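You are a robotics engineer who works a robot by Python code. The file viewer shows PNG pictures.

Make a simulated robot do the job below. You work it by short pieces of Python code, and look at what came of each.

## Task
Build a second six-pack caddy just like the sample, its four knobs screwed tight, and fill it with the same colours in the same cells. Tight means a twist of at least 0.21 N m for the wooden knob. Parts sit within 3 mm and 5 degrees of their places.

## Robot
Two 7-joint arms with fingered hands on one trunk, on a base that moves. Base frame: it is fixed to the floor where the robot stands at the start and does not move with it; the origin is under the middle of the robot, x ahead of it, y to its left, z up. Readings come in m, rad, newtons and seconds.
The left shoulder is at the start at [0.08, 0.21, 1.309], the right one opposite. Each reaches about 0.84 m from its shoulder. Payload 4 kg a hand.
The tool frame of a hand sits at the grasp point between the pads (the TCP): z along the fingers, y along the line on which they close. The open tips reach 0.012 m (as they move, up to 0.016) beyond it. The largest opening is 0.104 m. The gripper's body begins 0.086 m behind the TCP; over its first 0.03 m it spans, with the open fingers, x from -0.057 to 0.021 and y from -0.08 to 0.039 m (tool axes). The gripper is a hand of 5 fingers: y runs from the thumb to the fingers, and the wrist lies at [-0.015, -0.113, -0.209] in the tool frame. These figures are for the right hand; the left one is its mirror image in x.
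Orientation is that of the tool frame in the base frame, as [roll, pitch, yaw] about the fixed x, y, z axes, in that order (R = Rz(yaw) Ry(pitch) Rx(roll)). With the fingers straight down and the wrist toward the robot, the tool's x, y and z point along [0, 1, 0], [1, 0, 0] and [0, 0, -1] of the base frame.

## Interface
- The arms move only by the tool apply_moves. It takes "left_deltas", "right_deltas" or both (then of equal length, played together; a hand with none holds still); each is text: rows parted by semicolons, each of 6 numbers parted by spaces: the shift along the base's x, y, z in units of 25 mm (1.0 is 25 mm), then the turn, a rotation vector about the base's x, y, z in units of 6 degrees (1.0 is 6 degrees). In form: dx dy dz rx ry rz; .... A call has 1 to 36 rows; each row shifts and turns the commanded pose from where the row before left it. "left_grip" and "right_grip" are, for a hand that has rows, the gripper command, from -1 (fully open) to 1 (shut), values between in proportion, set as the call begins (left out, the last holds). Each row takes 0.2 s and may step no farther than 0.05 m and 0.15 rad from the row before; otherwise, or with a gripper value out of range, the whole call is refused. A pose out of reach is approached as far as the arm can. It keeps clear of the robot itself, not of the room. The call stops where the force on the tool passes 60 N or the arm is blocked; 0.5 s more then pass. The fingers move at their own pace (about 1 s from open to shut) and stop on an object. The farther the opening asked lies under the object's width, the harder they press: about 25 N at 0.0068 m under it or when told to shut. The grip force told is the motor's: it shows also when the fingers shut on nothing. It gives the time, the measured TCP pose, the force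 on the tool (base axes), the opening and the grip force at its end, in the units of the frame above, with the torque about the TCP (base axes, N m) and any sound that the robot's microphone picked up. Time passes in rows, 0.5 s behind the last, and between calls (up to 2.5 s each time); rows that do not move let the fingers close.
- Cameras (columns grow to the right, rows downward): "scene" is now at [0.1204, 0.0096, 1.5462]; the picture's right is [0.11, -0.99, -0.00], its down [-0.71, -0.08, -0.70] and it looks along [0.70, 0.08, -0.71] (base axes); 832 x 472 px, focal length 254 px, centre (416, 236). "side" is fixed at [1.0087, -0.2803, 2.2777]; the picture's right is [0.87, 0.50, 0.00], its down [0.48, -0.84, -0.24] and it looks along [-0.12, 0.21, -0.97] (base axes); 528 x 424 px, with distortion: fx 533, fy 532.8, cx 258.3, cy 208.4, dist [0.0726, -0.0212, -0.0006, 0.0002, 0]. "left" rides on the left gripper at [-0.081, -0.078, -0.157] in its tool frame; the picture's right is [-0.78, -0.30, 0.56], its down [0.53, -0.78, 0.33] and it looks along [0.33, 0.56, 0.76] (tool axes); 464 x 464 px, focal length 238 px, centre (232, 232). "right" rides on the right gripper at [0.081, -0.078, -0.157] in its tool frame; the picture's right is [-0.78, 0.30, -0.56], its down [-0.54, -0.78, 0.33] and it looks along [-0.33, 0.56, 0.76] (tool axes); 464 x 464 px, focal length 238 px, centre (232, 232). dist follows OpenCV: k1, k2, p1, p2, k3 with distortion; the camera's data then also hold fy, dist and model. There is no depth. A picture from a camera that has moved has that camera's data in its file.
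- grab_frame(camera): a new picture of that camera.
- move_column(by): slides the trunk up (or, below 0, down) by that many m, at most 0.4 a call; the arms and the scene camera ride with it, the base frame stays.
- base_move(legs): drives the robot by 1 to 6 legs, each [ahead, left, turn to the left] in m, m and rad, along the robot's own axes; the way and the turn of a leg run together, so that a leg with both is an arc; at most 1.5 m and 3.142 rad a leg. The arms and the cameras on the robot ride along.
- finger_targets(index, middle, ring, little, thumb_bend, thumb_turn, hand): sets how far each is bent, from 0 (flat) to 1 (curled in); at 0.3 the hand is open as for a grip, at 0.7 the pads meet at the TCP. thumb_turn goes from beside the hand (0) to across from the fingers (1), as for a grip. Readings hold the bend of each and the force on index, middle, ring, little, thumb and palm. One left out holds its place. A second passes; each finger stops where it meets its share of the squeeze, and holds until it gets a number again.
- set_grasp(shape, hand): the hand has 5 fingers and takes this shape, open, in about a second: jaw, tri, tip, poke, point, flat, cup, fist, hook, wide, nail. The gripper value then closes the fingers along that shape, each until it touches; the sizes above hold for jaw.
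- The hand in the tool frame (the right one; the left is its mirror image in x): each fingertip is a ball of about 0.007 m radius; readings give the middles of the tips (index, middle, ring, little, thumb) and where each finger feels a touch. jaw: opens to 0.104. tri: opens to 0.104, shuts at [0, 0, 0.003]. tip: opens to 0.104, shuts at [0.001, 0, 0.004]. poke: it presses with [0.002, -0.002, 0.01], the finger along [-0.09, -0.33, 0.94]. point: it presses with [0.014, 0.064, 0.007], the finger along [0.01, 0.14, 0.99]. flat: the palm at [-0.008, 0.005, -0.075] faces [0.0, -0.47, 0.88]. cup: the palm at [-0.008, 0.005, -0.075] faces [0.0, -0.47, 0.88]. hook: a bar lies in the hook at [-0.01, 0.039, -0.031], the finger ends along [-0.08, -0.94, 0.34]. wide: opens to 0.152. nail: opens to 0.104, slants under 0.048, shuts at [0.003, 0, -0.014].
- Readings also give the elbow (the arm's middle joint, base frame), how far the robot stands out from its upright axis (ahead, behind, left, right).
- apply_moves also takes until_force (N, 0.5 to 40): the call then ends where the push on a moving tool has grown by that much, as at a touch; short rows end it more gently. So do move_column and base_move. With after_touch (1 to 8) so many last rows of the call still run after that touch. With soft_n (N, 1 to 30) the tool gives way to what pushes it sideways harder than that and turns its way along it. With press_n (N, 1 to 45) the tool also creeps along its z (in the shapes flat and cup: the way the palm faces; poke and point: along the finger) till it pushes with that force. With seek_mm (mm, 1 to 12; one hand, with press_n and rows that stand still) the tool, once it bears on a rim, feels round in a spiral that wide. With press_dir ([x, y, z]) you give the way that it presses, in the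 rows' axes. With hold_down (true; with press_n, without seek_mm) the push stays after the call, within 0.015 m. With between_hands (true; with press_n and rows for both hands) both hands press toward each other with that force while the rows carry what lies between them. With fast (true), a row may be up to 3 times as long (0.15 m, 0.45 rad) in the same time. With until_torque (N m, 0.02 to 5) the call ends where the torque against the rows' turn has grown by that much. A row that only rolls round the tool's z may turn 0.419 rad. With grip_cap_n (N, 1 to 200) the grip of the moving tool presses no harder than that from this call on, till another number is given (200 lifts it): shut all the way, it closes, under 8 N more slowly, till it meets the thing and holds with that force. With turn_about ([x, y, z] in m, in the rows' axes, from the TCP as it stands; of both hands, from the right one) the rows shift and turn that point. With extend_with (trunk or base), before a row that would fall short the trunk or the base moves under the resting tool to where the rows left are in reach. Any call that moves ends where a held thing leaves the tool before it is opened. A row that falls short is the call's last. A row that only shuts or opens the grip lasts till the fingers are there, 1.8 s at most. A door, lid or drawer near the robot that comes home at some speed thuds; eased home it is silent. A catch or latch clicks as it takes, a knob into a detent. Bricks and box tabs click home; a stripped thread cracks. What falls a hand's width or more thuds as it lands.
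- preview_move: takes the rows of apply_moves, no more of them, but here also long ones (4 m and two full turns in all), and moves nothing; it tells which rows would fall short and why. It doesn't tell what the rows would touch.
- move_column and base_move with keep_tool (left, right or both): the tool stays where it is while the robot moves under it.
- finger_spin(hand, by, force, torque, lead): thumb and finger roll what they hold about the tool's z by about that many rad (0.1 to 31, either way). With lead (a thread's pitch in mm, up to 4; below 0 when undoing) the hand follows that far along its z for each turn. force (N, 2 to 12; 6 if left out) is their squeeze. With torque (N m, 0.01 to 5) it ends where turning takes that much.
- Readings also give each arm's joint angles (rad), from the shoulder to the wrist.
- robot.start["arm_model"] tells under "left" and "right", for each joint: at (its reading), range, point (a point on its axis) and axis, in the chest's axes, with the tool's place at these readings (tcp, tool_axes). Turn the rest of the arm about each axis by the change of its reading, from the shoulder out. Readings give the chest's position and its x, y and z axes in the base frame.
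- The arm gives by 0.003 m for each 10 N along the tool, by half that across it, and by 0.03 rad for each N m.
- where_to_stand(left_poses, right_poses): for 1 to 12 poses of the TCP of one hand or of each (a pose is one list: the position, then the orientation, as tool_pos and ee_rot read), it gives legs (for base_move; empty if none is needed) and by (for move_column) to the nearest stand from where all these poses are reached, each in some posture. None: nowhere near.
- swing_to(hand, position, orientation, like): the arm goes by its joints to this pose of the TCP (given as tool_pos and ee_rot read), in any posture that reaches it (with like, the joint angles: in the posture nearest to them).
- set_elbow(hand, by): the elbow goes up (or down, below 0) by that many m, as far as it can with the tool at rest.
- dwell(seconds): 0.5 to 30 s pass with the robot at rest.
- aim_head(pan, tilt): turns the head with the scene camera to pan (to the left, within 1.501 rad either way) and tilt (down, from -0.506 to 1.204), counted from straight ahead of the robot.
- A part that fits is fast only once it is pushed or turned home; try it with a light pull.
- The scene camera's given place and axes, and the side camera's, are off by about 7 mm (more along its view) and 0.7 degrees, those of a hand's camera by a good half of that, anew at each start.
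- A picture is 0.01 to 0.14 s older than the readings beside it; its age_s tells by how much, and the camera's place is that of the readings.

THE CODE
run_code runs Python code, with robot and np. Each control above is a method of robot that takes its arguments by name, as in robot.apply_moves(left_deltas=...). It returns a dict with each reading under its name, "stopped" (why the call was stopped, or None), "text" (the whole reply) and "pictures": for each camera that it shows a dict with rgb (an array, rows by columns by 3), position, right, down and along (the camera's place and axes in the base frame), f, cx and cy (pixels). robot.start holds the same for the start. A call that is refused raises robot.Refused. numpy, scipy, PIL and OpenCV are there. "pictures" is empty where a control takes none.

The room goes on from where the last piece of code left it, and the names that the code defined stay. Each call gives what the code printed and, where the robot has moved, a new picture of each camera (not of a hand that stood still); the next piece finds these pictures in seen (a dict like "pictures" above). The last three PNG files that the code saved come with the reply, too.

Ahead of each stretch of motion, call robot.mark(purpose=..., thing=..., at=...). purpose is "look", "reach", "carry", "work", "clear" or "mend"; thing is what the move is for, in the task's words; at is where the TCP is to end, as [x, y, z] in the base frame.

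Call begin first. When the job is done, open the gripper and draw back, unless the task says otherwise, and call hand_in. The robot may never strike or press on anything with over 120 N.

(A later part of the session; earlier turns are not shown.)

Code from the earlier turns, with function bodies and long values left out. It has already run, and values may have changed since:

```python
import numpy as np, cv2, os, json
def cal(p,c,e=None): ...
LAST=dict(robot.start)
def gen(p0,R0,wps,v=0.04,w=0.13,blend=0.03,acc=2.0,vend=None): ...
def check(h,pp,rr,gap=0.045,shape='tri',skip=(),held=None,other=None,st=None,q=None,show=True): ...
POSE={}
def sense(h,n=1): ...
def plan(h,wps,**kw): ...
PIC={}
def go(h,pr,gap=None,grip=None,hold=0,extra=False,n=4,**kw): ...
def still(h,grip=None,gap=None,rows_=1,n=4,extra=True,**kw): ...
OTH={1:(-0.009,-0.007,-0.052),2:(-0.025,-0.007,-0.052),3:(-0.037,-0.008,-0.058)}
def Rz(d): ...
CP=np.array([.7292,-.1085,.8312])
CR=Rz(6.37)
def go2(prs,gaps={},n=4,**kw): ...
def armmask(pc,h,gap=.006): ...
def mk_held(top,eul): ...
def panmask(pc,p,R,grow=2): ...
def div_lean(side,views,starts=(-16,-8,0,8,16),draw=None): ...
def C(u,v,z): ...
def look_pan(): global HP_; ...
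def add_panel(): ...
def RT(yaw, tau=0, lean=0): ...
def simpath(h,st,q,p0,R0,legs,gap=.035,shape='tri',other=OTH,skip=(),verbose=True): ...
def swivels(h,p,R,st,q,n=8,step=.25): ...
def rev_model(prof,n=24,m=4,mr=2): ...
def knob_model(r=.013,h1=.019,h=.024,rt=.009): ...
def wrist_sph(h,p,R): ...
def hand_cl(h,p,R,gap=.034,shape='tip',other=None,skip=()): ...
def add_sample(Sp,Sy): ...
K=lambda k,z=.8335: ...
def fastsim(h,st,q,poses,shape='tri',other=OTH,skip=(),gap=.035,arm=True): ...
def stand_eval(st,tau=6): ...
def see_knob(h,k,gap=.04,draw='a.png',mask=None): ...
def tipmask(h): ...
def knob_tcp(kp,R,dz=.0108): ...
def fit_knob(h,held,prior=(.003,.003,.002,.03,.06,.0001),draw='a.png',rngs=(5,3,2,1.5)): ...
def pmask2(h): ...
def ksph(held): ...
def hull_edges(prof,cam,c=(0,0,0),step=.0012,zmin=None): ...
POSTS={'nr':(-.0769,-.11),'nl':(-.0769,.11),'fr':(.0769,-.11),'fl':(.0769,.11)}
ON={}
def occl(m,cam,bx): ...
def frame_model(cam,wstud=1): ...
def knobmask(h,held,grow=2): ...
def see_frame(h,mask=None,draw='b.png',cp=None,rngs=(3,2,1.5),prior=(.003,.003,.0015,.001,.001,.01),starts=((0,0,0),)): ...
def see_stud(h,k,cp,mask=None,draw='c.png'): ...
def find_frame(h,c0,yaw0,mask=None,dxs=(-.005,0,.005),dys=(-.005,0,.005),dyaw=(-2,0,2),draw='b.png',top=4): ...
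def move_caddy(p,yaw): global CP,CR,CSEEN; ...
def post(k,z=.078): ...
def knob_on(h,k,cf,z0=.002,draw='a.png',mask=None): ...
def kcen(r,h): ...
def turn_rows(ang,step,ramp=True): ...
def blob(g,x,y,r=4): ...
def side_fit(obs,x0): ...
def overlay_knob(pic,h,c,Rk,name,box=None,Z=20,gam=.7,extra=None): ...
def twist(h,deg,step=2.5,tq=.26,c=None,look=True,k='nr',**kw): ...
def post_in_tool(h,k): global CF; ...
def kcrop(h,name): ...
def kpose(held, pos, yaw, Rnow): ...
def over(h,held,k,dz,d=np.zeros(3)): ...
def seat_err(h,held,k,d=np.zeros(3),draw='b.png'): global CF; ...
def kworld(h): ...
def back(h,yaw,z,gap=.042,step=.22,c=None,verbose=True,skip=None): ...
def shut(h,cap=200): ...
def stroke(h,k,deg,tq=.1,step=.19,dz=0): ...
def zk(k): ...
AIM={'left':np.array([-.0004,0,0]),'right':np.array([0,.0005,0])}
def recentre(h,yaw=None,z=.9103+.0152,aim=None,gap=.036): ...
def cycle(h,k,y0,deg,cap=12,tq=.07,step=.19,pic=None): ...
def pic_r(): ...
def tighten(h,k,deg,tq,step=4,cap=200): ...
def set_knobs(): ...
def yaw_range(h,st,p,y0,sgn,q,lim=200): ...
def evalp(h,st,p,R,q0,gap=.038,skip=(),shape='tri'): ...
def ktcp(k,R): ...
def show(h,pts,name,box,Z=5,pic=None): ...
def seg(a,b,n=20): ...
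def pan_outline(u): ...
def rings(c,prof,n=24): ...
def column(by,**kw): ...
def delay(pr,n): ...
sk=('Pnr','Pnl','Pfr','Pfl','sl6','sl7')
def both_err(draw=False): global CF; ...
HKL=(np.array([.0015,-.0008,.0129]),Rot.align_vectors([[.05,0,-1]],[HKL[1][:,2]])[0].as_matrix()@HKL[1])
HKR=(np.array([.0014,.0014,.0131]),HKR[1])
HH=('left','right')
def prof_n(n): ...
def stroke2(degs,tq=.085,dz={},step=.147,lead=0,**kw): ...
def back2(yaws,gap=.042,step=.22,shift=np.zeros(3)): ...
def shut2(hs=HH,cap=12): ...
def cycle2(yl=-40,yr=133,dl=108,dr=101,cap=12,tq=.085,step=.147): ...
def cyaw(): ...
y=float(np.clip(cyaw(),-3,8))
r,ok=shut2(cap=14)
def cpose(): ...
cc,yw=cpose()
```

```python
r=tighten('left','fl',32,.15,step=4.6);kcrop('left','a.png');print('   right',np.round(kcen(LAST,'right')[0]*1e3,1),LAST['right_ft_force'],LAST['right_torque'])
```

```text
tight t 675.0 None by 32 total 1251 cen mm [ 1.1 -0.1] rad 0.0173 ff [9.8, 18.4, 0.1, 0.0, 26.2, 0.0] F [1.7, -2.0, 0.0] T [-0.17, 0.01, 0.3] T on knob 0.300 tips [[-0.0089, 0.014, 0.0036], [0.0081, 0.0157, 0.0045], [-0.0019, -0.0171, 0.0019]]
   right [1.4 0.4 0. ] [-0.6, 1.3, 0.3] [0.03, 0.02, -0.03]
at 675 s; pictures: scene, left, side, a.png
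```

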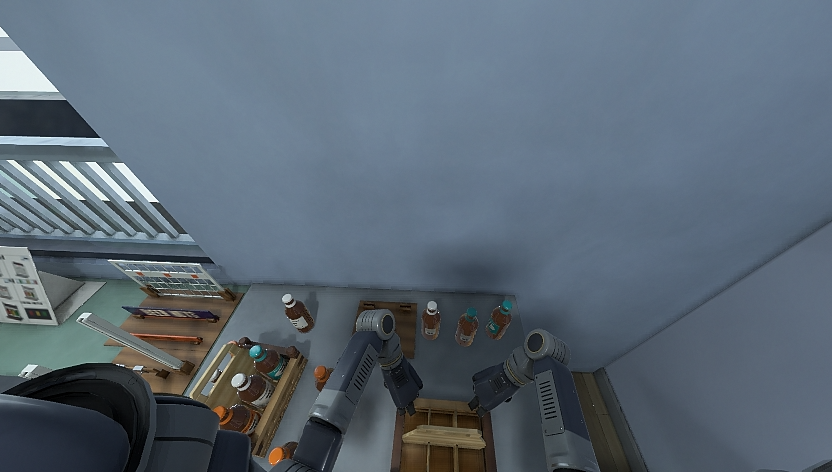

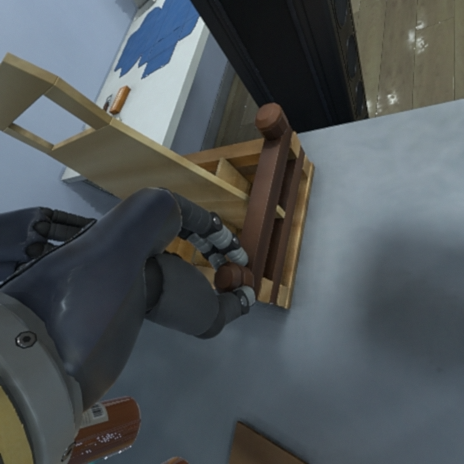

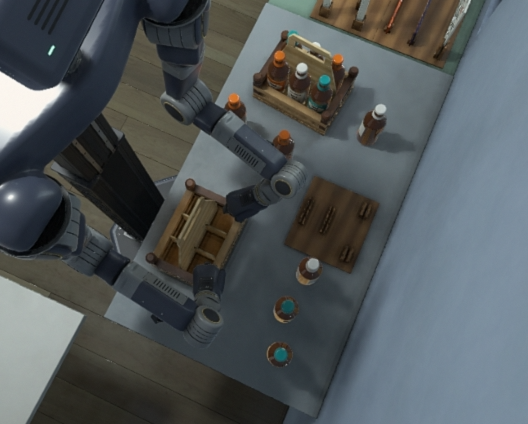

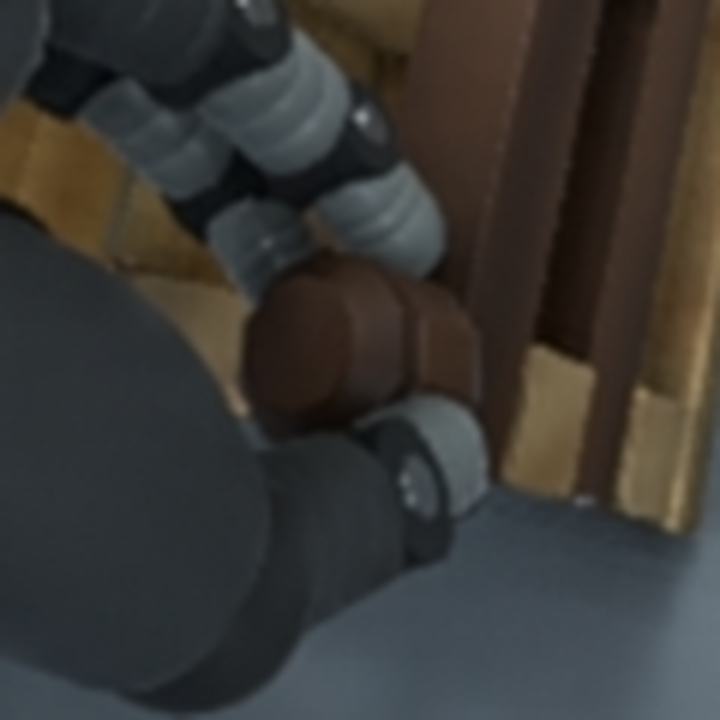

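```python
sense('right')
robot.mark(purpose='work',thing='wooden knob',at=[float(x) for x in POSE['right'][0]])
r=tighten('right','fr',42,.31,step=5);kcrop('right','b.png');print('   left',np.round(kcen(LAST,'left')[0]*1e3,1),LAST['left_ft_force'],LAST['left_torque'])
```

```text
tight t 677.5 None by 42 total 1216 cen mm [ 2.2 -1.2] rad 0.0176 ff [12.7, 9.4, 0.0, 0.0, 25.2, 0.0] F [-0.4, -3.1, 0.4] T [0.04, 0.03, 0.2] T on knob 0.193 tips [[0.0086, 0.0152, 0.0031], [-0.0088, 0.0125, 0.0035], [-0.0034, -0.0179, 0.0029]]
   left [5.4 0.3 0. ] [0.2, 2.5, 0.5] [-0.09, 0.04, 0.21]
at 677 s; pictures: scene, right, side, b.png
```

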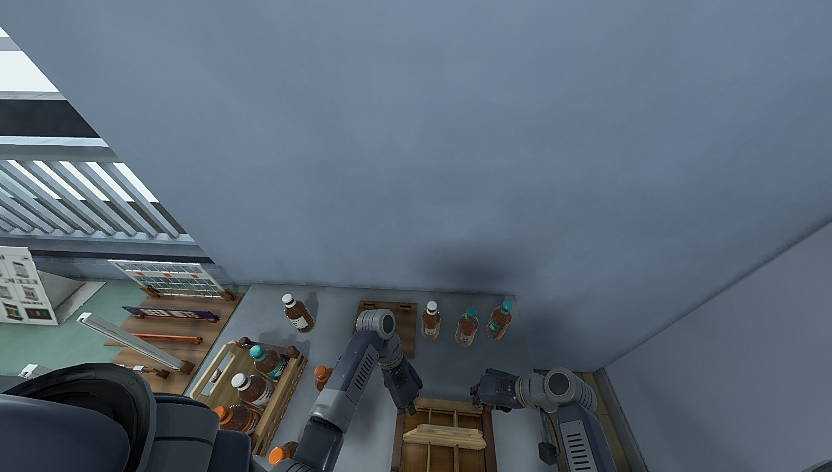

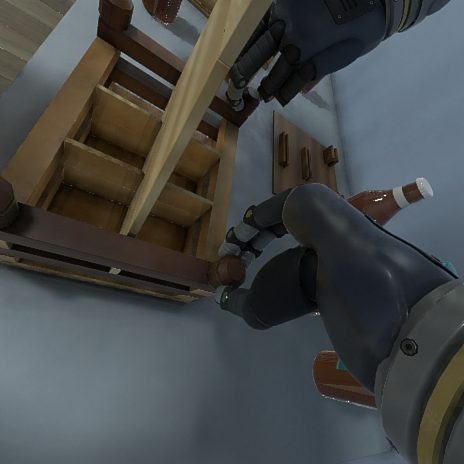

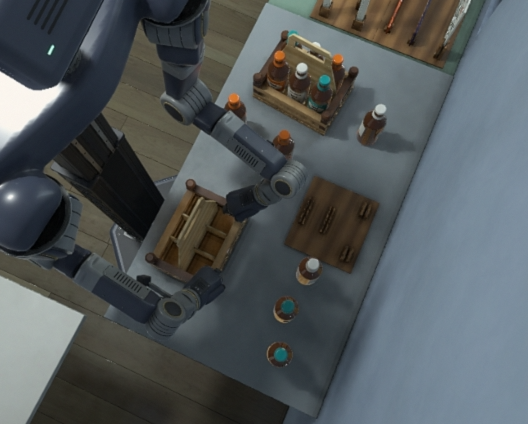

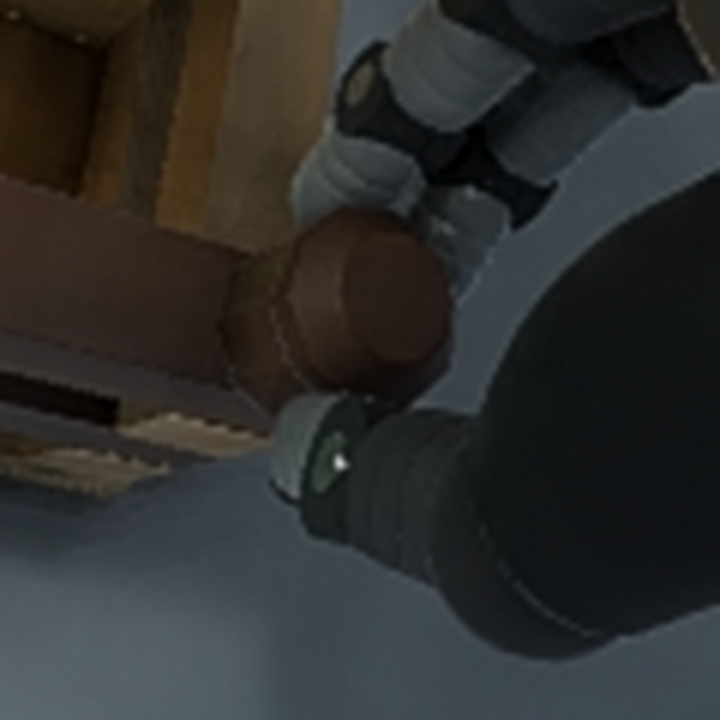

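```python
AIM['right']=np.array([-.0022,.0003,0])
r=back2({'left':-95,'right':100});r,ok=shut2(cap=12);print(cpose())
```

```text
back t 680.1 None | left err [ 0.8 -0.2  1.2] ff 0.1 | right err [0.  1.3 1. ] ff 0.1
shut t 681.8 None | left cen [-1.7  0.5] rad 0.0185 F [-0.2, -0.3, 0.6] | right cen [-1.8  1.1] rad 0.0188 F [-0.6, -1.1, -0.2]
(array([ 0.7275, -0.1138,  0.922 ]), np.float64(4.400994642861735))
at 682 s; pictures: scene, right, left, side
```

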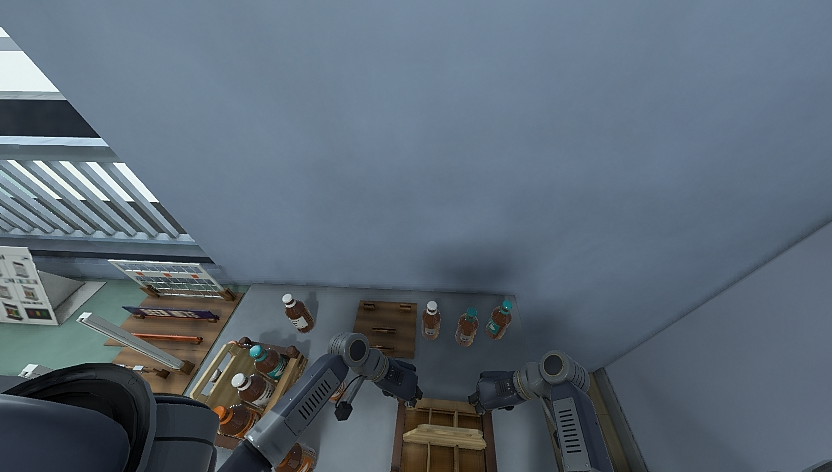

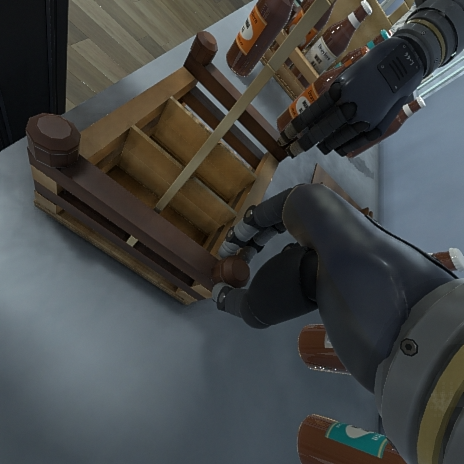

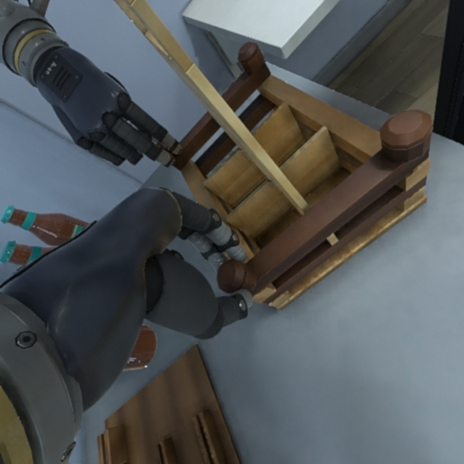

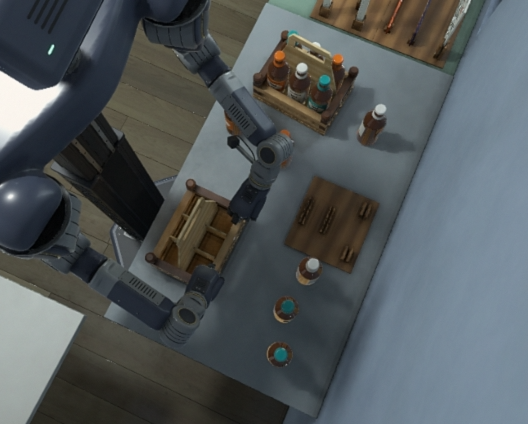

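```python
r=tighten('right','fr',35,.32,step=5);kcrop('right','b.png');print('   left',np.round(kcen(LAST,'left')[0]*1e3,1),LAST['left_ft_force'],LAST['left_torque'])
```

```text
tight t 684.7 None by 35 total 1251 cen mm [ -2.5 -11. ] rad 0.0225 ff [0.0, 6.4, 0.1, 0.0, 0.1, 0.0] F [0.6, 6.9, 0.4] T [0.01, 0.01, 0.06] T on knob 0.070 tips [[0.0069, 0.0095, 0.0024], [-0.0101, 0.0102, 0.0008], [0.0137, 0.0047, -0.0053]]
   left [0.7 2.3 0. ] [0.1, -6.4, 0.3] [-0.05, 0.02, -0.05]
at 685 s; pictures: scene, right, left, side, b.png
```

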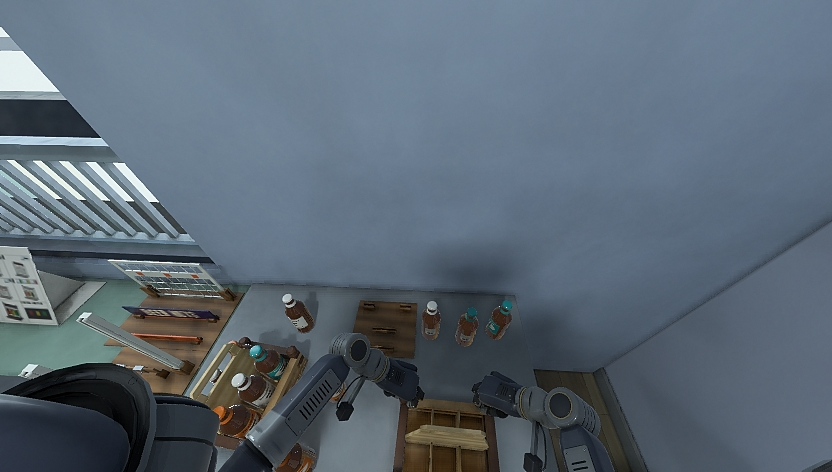

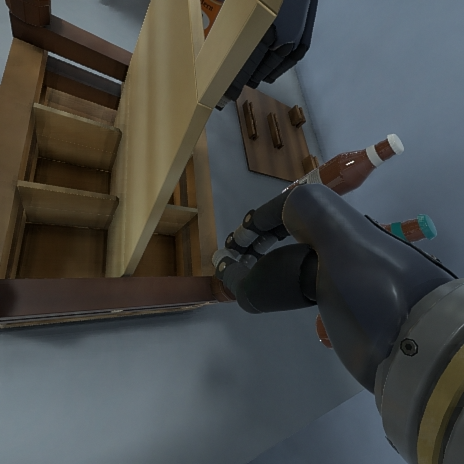

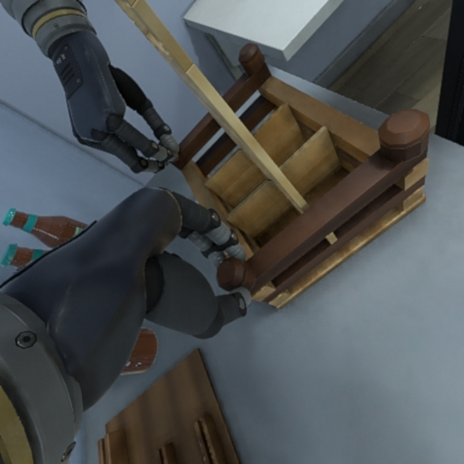

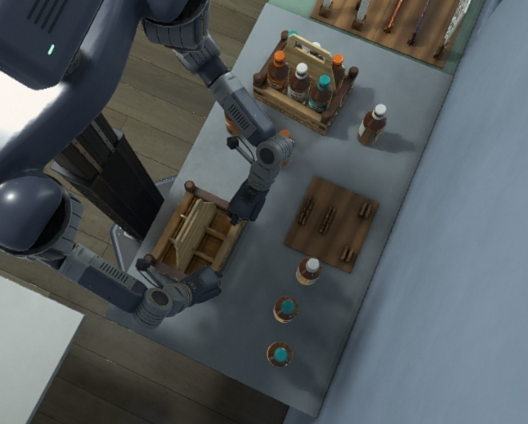

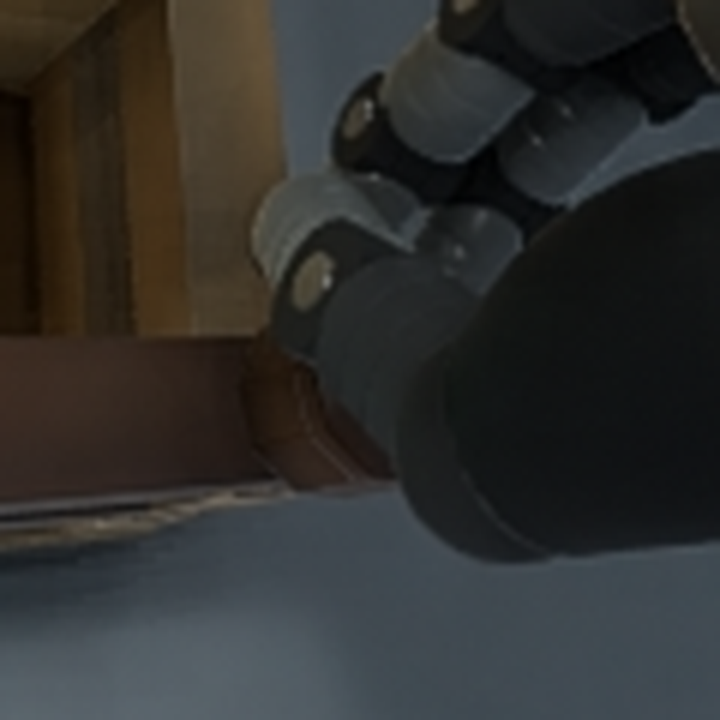

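```python
for h in HH: PIC[h]=sense(h,6)
CF=find_frame('left',(.728,-.116),4.4,mask=knobmask('left',HKL,4)|armmask(cal(PIC['left'],'left'),'right'),dxs=(0,),dys=(-.002,.002),dyaw=(-.7,.7),draw='a.png',top=2)
kx=CF[0]+CF[1]@[*POSTS['fr'],.078];print(kx,kworld('left'));p,R=POSE['right'];print('knob in tool',R.T@(kx-p))
move_caddy(CF[0],np.degrees(np.arctan2(CF[1][1,0],CF[1][0,0])));CSEEN=(CP.copy(),CR.copy());ON['fl']=1;ON['fr']=1;set_knobs()
pr=plan('right',[(p+R@[0,.004,-.006],R,.005),(p+R@[0,.002,-.026],RT(72),.012),(np.array([kx[0],kx[1],.956]),RT(88))],v=.015,blend=.005)
robot.mark(purpose='mend',thing='wooden knob',at=[float(kx[0]),float(kx[1]),.924])
r=go('right',pr,grip_cap_n=12)
r=still('right',gap=.040,n=6)
CF=find_frame('right',CP,np.degrees(np.arctan2(CR[1,0],CR[0,0])),mask=armmask(cal(PIC['right'],'right'),'left'),dxs=(0,),dys=(-.002,.002),dyaw=(-.7,.7),top=2);kx=CF[0]+CF[1]@[*POSTS['fr'],.078];print(kx,kcen(LAST,'left'))
```

```text
176 [ 0.7293 -0.1187  0.8326] [ 0.0974 -0.0665  3.8442]
    175 [ 0.7293 -0.1187  0.8326] [ 0.0952 -0.0689  3.8483]
frame [ 0.7294 -0.1184  0.8327] [ 0.1829 -0.1555  3.8364] scores [174]
[ 0.8133 -0.2233  0.9106] [ 0.7984 -0.0033  0.9217]
knob in tool [-0.0064 -0.0089  0.0159]
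t 686.5 stop stopped in row 6 (right hand): the held thing left the tool; the commanded pose is now the measured one right [ 0.8116 -0.2154  0.9476] yaw 70.83 z [ 0.007  -0.0073 -0.9999] F [0.7, -0.2, -0.6] T [-0.01, -0.02, 0.01] gap 0.0015 gf 12.5
  cam-pose [ 0.811  -0.2158  0.9474] yaw 70.78 err mm [-2.3  7.5 -8.6] rot [-0.0058 -0.0074 -0.3005]
t 687.6 stop None right [ 0.8115 -0.2154  0.9477] yaw 70.94 z [ 0.007  -0.0073 -0.9999] F [-0.1, -0.2, 0.5] T [0.0, -0.01, -0.01] gap 0.0405 gf 0.0
  q [-0.295, -0.412, 0.356, 1.787, 0.782, -1.234, -1.415] elbow [0.4874, -0.3262, 1.1884] chest [0.5289, -0.0794, 1.457] ff [0.0, 0.1, 0.1, 0.0, 0.0, 0.0] tips [[0.0089, 0.027, 0.0031], [-0.0097, 0.0272, 0.0042], [-0.0249, -0.0067, -0.0551], [-0.0378, -0.007, -0.0619], [0.0004, -0.0279, 0.0028]]
  cam-pose [ 0.8108 -0.2158  0.9475] yaw 70.79
Traceback (most recent call last):
  File "code259", line 10, in <module>
    CF=find_frame('right',CP,np.degrees(np.arctan2(CR[1,0],CR[0,0])),mask=armmask(cal(PIC['right'],'right'),'left'),dxs=(0,),dys=(-.002,.002),dyaw=(-.7,.7),top=2);kx=CF[0]+CF[1]@[*POSTS['fr'],.078];print(kx,kcen(LAST,'left'))
                                                                          ~~~~~~~^^^^^^^^^^^^^^^^^^^^^^^^^^^^^^^^^^
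  File "code124", line 2, in armmask
    c,rr,nm=hand_spheres(h,gap,LAST[h+'_shape'],OTH);c=c@POSE[h][1].T+POSE[h][0];c2,r2,_=arm_spheres(h,np.array(LAST[h+'_joint angles']),stand(LAST));m=np.zeros(pc['rgb'].shape[:2],np.uint8)
                                                         ~~~~^^^
KeyError: 'left'
at 688 s; pictures: scene, right, side, a.png
```

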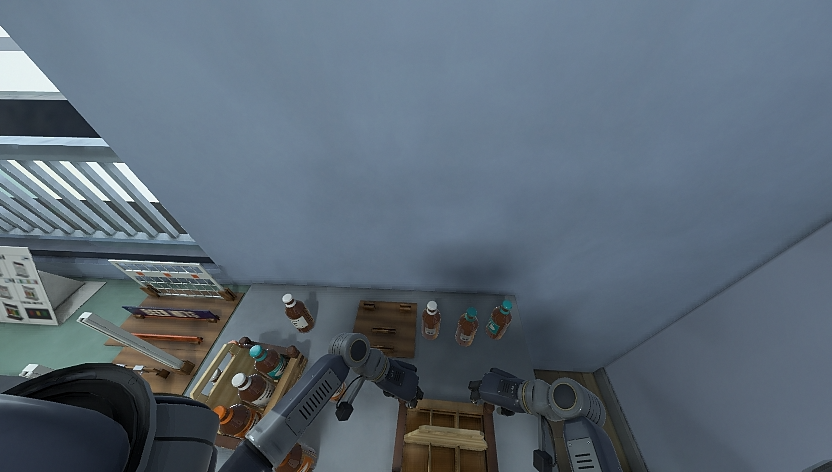

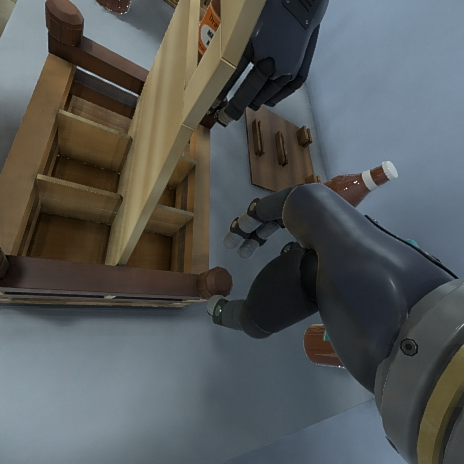

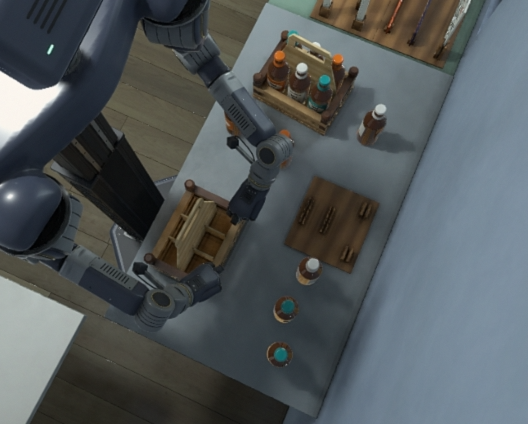

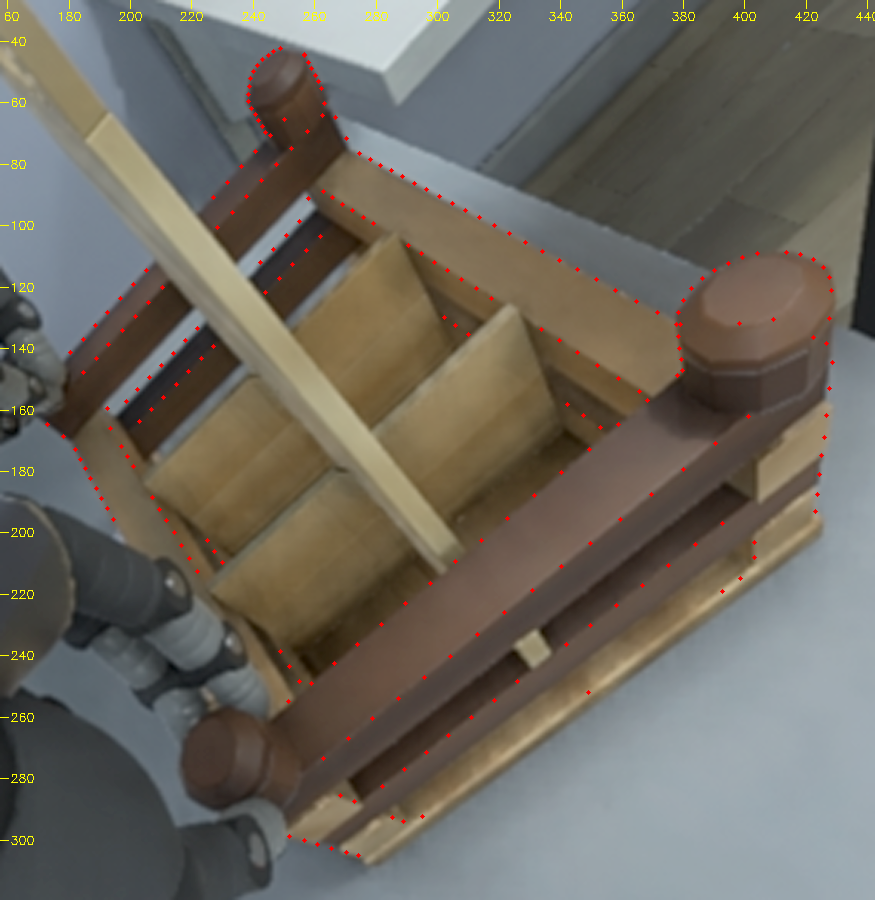

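```python
sense('left')
CF=find_frame('right',CP,np.degrees(np.arctan2(CR[1,0],CR[0,0])),mask=armmask(cal(PIC['right'],'right'),'left'),dxs=(0,),dys=(-.002,.002),dyaw=(-.7,.7),top=2);kx=CF[0]+CF[1]@[*POSTS['fr'],.078];print(kx,kcen(LAST,'left'))
R1=RT(84);tp=np.array([kx[0],kx[1],.9243])-R1@[-.0015,.0003,0]
pr=plan('right',[(tp+[0,0,.016],RT(80)),(tp,R1)],v=.008,w=.1,blend=.005)
r=go('right',pr,until_force=5)
CF=see_frame('right',mask=knobmask('right',HKR,4),cp=CF,draw=None);s=CF[0]+CF[1]@[*POSTS['fr'],.078];tp_,tR=POSE['right'];pin=tR.T@(s-tp_);print('post in tool',pin)
if abs(pin[0]+.0015)<.002 and abs(pin[1])<.003: r,ok=shut2(('right',),cap=12)
kcrop('right','a.png')
```

```text
151 [ 0.7265 -0.1177  0.8328] [-0.1489 -0.0506  3.961 ]
    147 [ 0.7265 -0.1177  0.8329] [-0.1486 -0.0639  3.8989]
frame [ 0.7265 -0.118   0.8331] [-0.3422 -0.1566  3.8582] scores [160]
[ 0.8104 -0.2221  0.912 ] (array([-0.0009,  0.0006,  0.    ]), np.float64(0.018289098238622244))
t 689.3 stop None right [ 0.8102 -0.221   0.9239] yaw 83.95 z [ 0.0026 -0.0039 -1.    ] F [-0.3, 0.2, 0.8] T [-0.03, 0.01, 0.01] gap 0.0408 gf 0.1
  cam-pose [ 0.8081 -0.222   0.9258] yaw 83.94 err mm [-0.8  0.3  1.5] rot [-0.0017 -0.0053 -0.001 ]
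frame [ 0.726  -0.1172  0.8346] [-0.351  -0.1364  3.9637] scores [161]
post in tool [-0.0018  0.0011  0.0123]
shut t 691.2 None | right cen [-2.3  1.3] rad 0.0186 F [0.1, 0.3, -0.5]
at 691 s; pictures: scene, right, side, b.png, a.png
```

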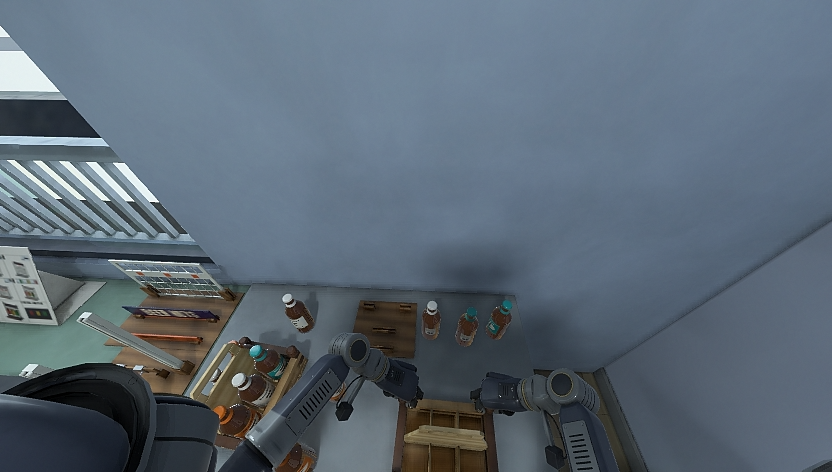

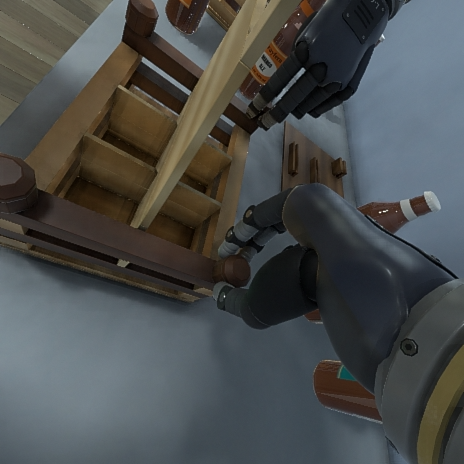

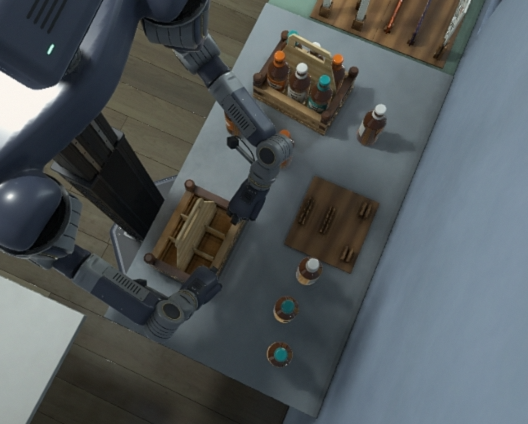

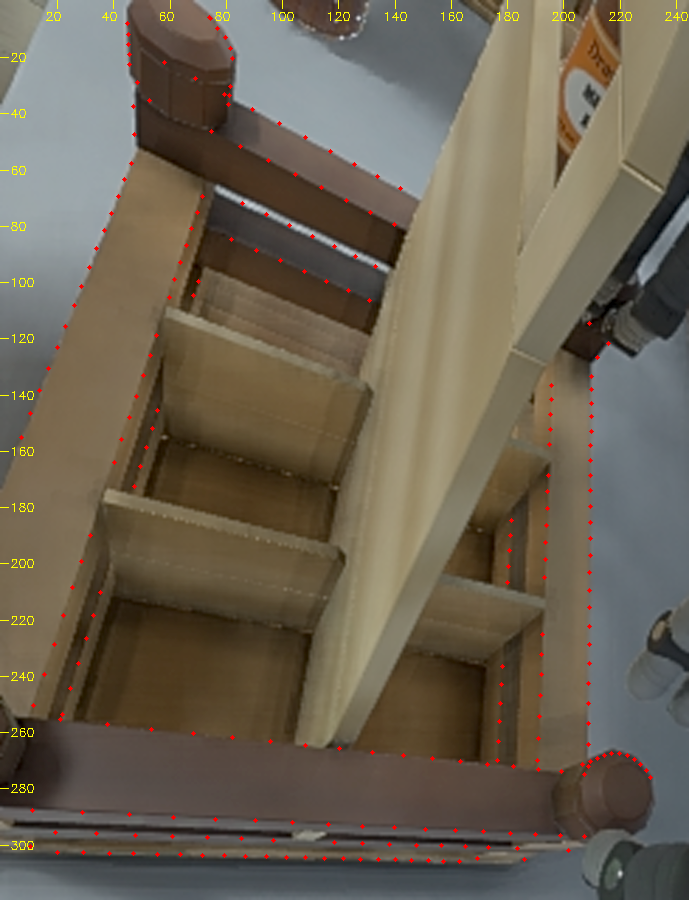

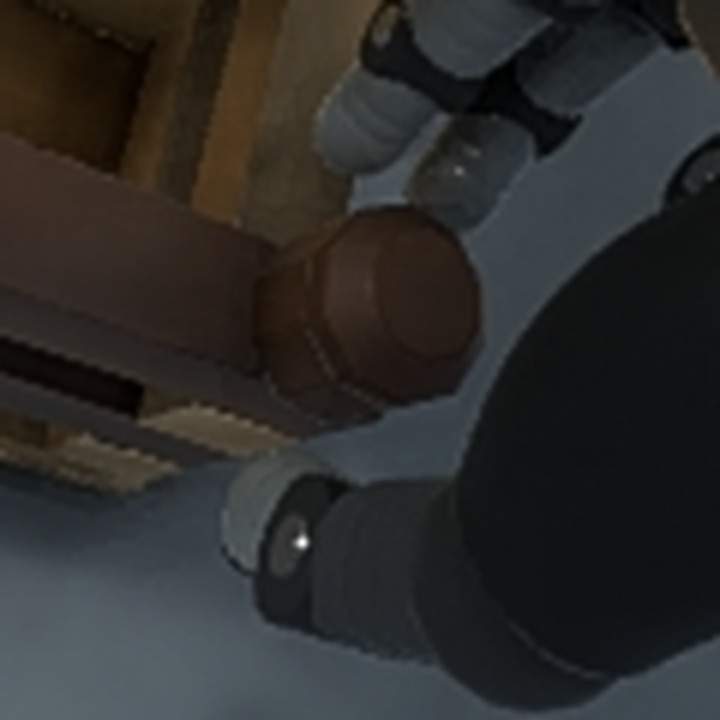

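```python
robot.mark(purpose='work',thing='wooden knob',at=[float(x) for x in POSE['right'][0]])
r=tighten('right','fr',18,.31,step=4.5);kcrop('right','b.png');print('   left',np.round(kcen(LAST,'left')[0]*1e3,1),LAST['left_ft_force'],LAST['left_torque'])
```

```text
tight t 692.7 None by 18 total 1269 cen mm [-4.   2.6] rad 0.0165 ff [15.0, 14.1, 0.0, 0.0, 22.7, 0.0] F [-1.0, 0.8, 0.0] T [0.08, 0.0, 0.23] T on knob 0.225 tips [[0.0092, 0.0125, 0.0033], [-0.0086, 0.0185, 0.0031], [-0.0051, -0.0139, 0.0024]]
   left [-0.9  0.4  0. ] [0.9, -1.5, 1.5] [-0.01, -0.05, -0.03]
at 693 s; pictures: scene, right, side, b.png
```

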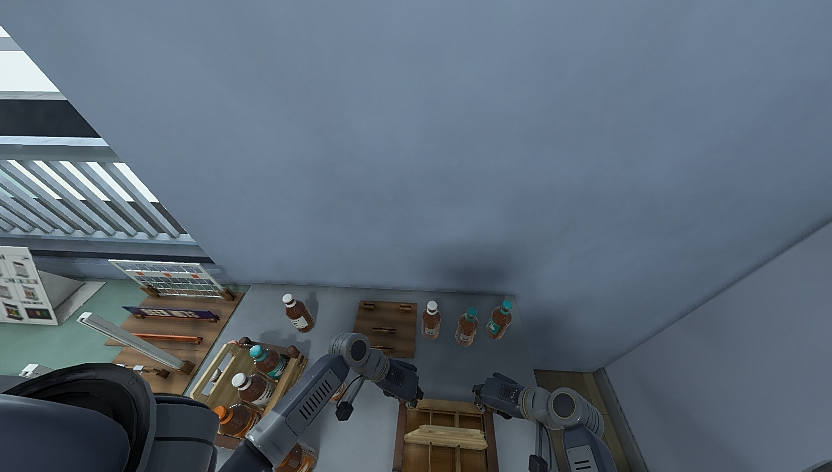

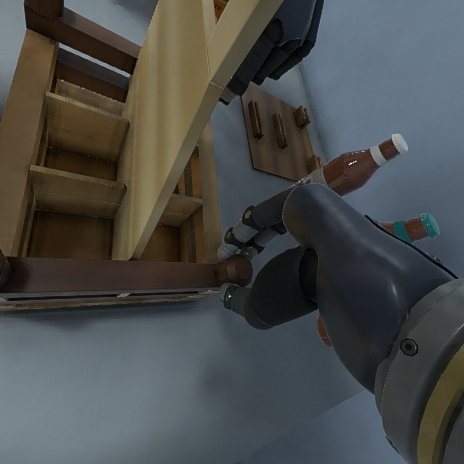

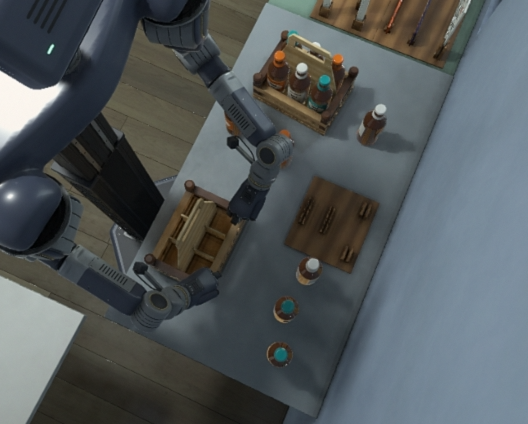

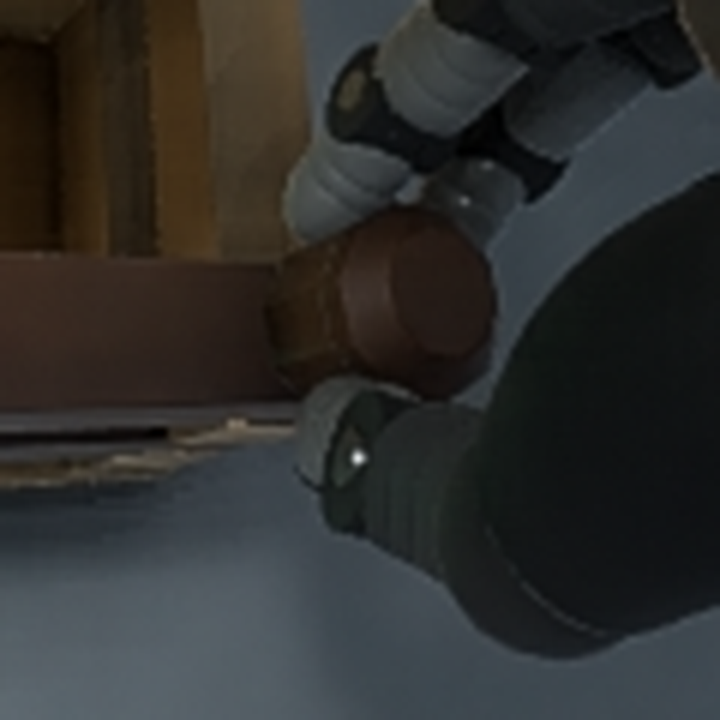

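```python
r=tighten('right','fr',7,.10,step=3.5);kcrop('right','b.png');print('   left',np.round(kcen(LAST,'left')[0]*1e3,1),LAST['left_ft_force'],LAST['left_torque'])
```

```text
tight t 694.2 stopped in row 3 (right hand): the torque grew by the amount asked; the commanded pose is now the measured one by 6 total 1275 cen mm [-12.2 -28.2] rad 0.0415 ff [0.1, 7.6, 0.0, 0.1, 0.1, 0.0] F [-0.1, 8.2, 0.1] T [-0.02, 0.05, 0.03] T on knob 0.062 tips [[0.0077, 0.0082, 0.0007], [-0.0096, 0.0132, 0.0013], [0.0142, 0.0038, -0.0048]]
   left [0.4 2.2 0. ] [1.3, -8.3, 0.5] [-0.03, -0.01, 0.04]
at 694 s; pictures: scene, right, left, side, b.png
```

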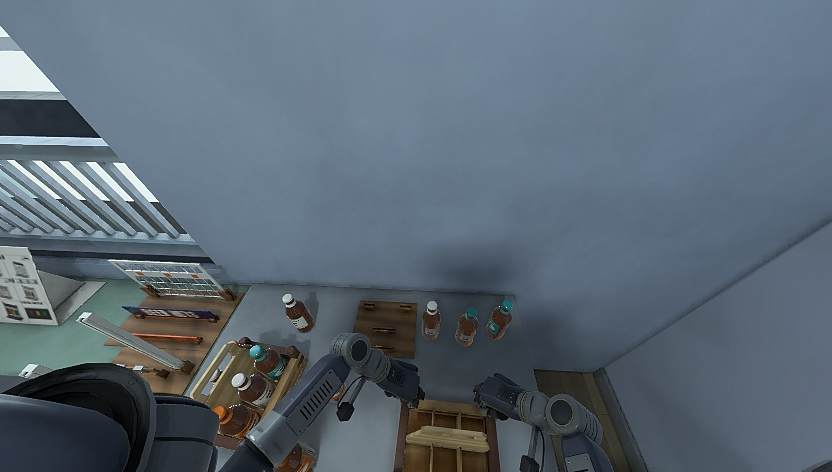

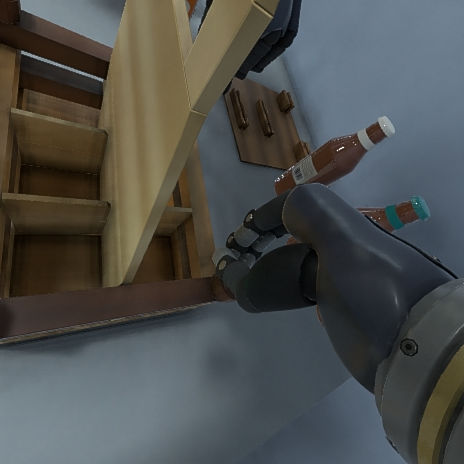

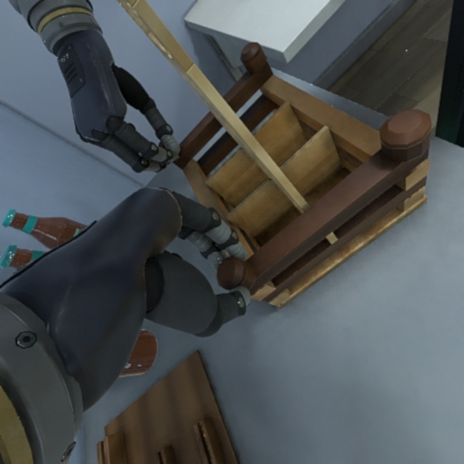

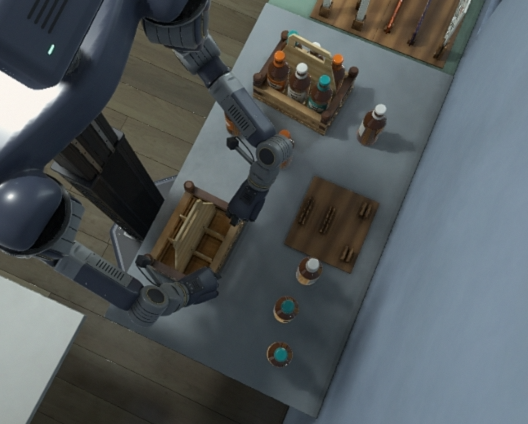

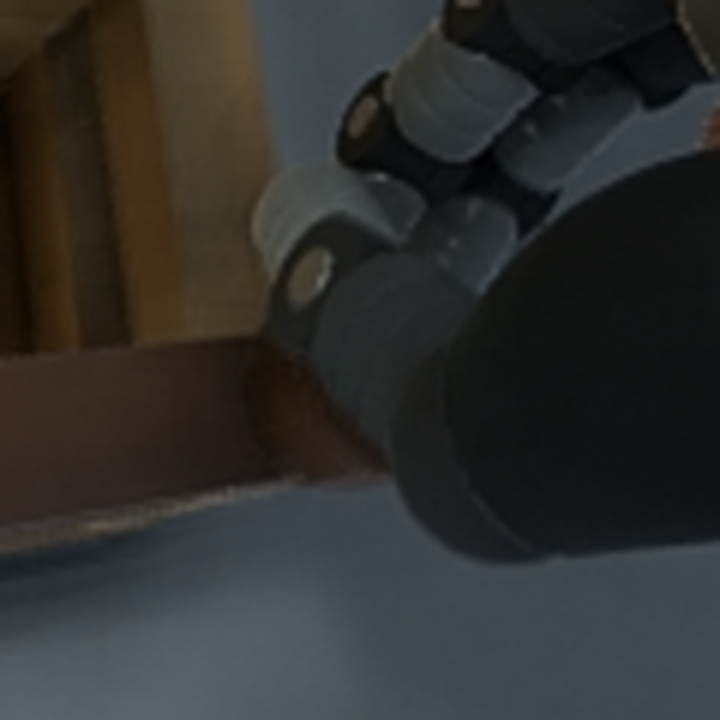

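```python
for h in HH: PIC[h]=sense(h,6)
CF=find_frame('left',(.729,-.120),3.6,mask=knobmask('left',HKL,4)|armmask(cal(PIC['left'],'left'),'right'),dxs=(0,),dys=(-.002,.002),dyaw=(-.7,.7),draw=None,top=2)
kx=CF[0]+CF[1]@[*POSTS['fr'],.078];p,R=POSE['right'];print(kx,'knob in tool',R.T@(kx-p))
move_caddy(CF[0],np.degrees(np.arctan2(CF[1][1,0],CF[1][0,0])));CSEEN=(CP.copy(),CR.copy());set_knobs()
pr=plan('right',[(p+R@[0,.004,-.006],R,.005),(p+R@[0,.002,-.025],RT(66),.012)],v=.015,blend=.005)
robot.mark(purpose='mend',thing='wooden knob',at=[float(kx[0]),float(kx[1]),.924])
r=go('right',pr,grip_cap_n=12)
p,R=POSE['right'];pr=plan('right',[(np.array([kx[0],kx[1],.950]),RT(80))],v=.006,w=.1)
r=go('right',pr,gap=.040,n=12);sense('left')
CF=find_frame('right',CP,np.degrees(np.arctan2(CR[1,0],CR[0,0])),mask=armmask(cal(PIC['right'],'right'),'left'),dxs=(0,),dys=(-.002,.002),dyaw=(-.7,.7),top=2,draw=None);kx=CF[0]+CF[1]@[*POSTS['fr'],.078];print(kx,kcen(LAST,'left'))
overlay_knob(PIC['right'],'right',kx,CF[1],'a.png')
```

```text
181 [ 0.7271 -0.1215  0.8326] [ 0.0771 -0.0359  3.3019]
    180 [ 0.7271 -0.1215  0.8326] [ 0.0782 -0.0362  3.2943]
frame [ 0.7272 -0.1213  0.8327] [ 0.1449 -0.0911  3.2678] scores [180]
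[ 0.8101 -0.2269  0.9106] knob in tool [-0.0062 -0.0081  0.0154]
t 696.1 stop stopped in row 5 (right hand): the held thing left the tool; the commanded pose is now the measured one right [ 0.8091 -0.2203  0.9484] yaw 64.93 z [ 0.0029 -0.0031 -1.    ] F [0.2, 1.1, 0.9] T [0.0, 0.03, 0.0] gap 0.0003 gf 7.3
  cam-pose [ 0.8096 -0.2192  0.9482] yaw 64.82 err mm [-0.2 -3.7 -2.9] rot [-0.0023 -0.0047 -0.0206]
t 697.5 stop None right [ 0.8115 -0.2301  0.9491] yaw 80.46 z [-0.0024 -0.0022 -1.    ] F [0.0, 0.2, 0.8] T [-0.06, -0.01, 0.01] gap 0.0378 gf 0.0
  cam-pose [ 0.8104 -0.2282  0.9493] yaw 80.35 err mm [ 0.3 -1.3 -0.7] rot [0.0012 0.0038 0.0062]
    180 [ 0.7245 -0.1164  0.8335] [-0.0912 -0.0073  2.6855]
    177 [ 0.7245 -0.1164  0.8335] [-0.0852 -0.0114  2.6865]
frame [ 0.7245 -0.1166  0.8336] [-0.1851 -0.0096  2.6729] scores [183]
[ 0.8064 -0.2226  0.912 ] (array([0.0003, 0.0013, 0.    ]), np.float64(0.018342492424774086))
at 697 s; pictures: scene, right, side, a.png
```

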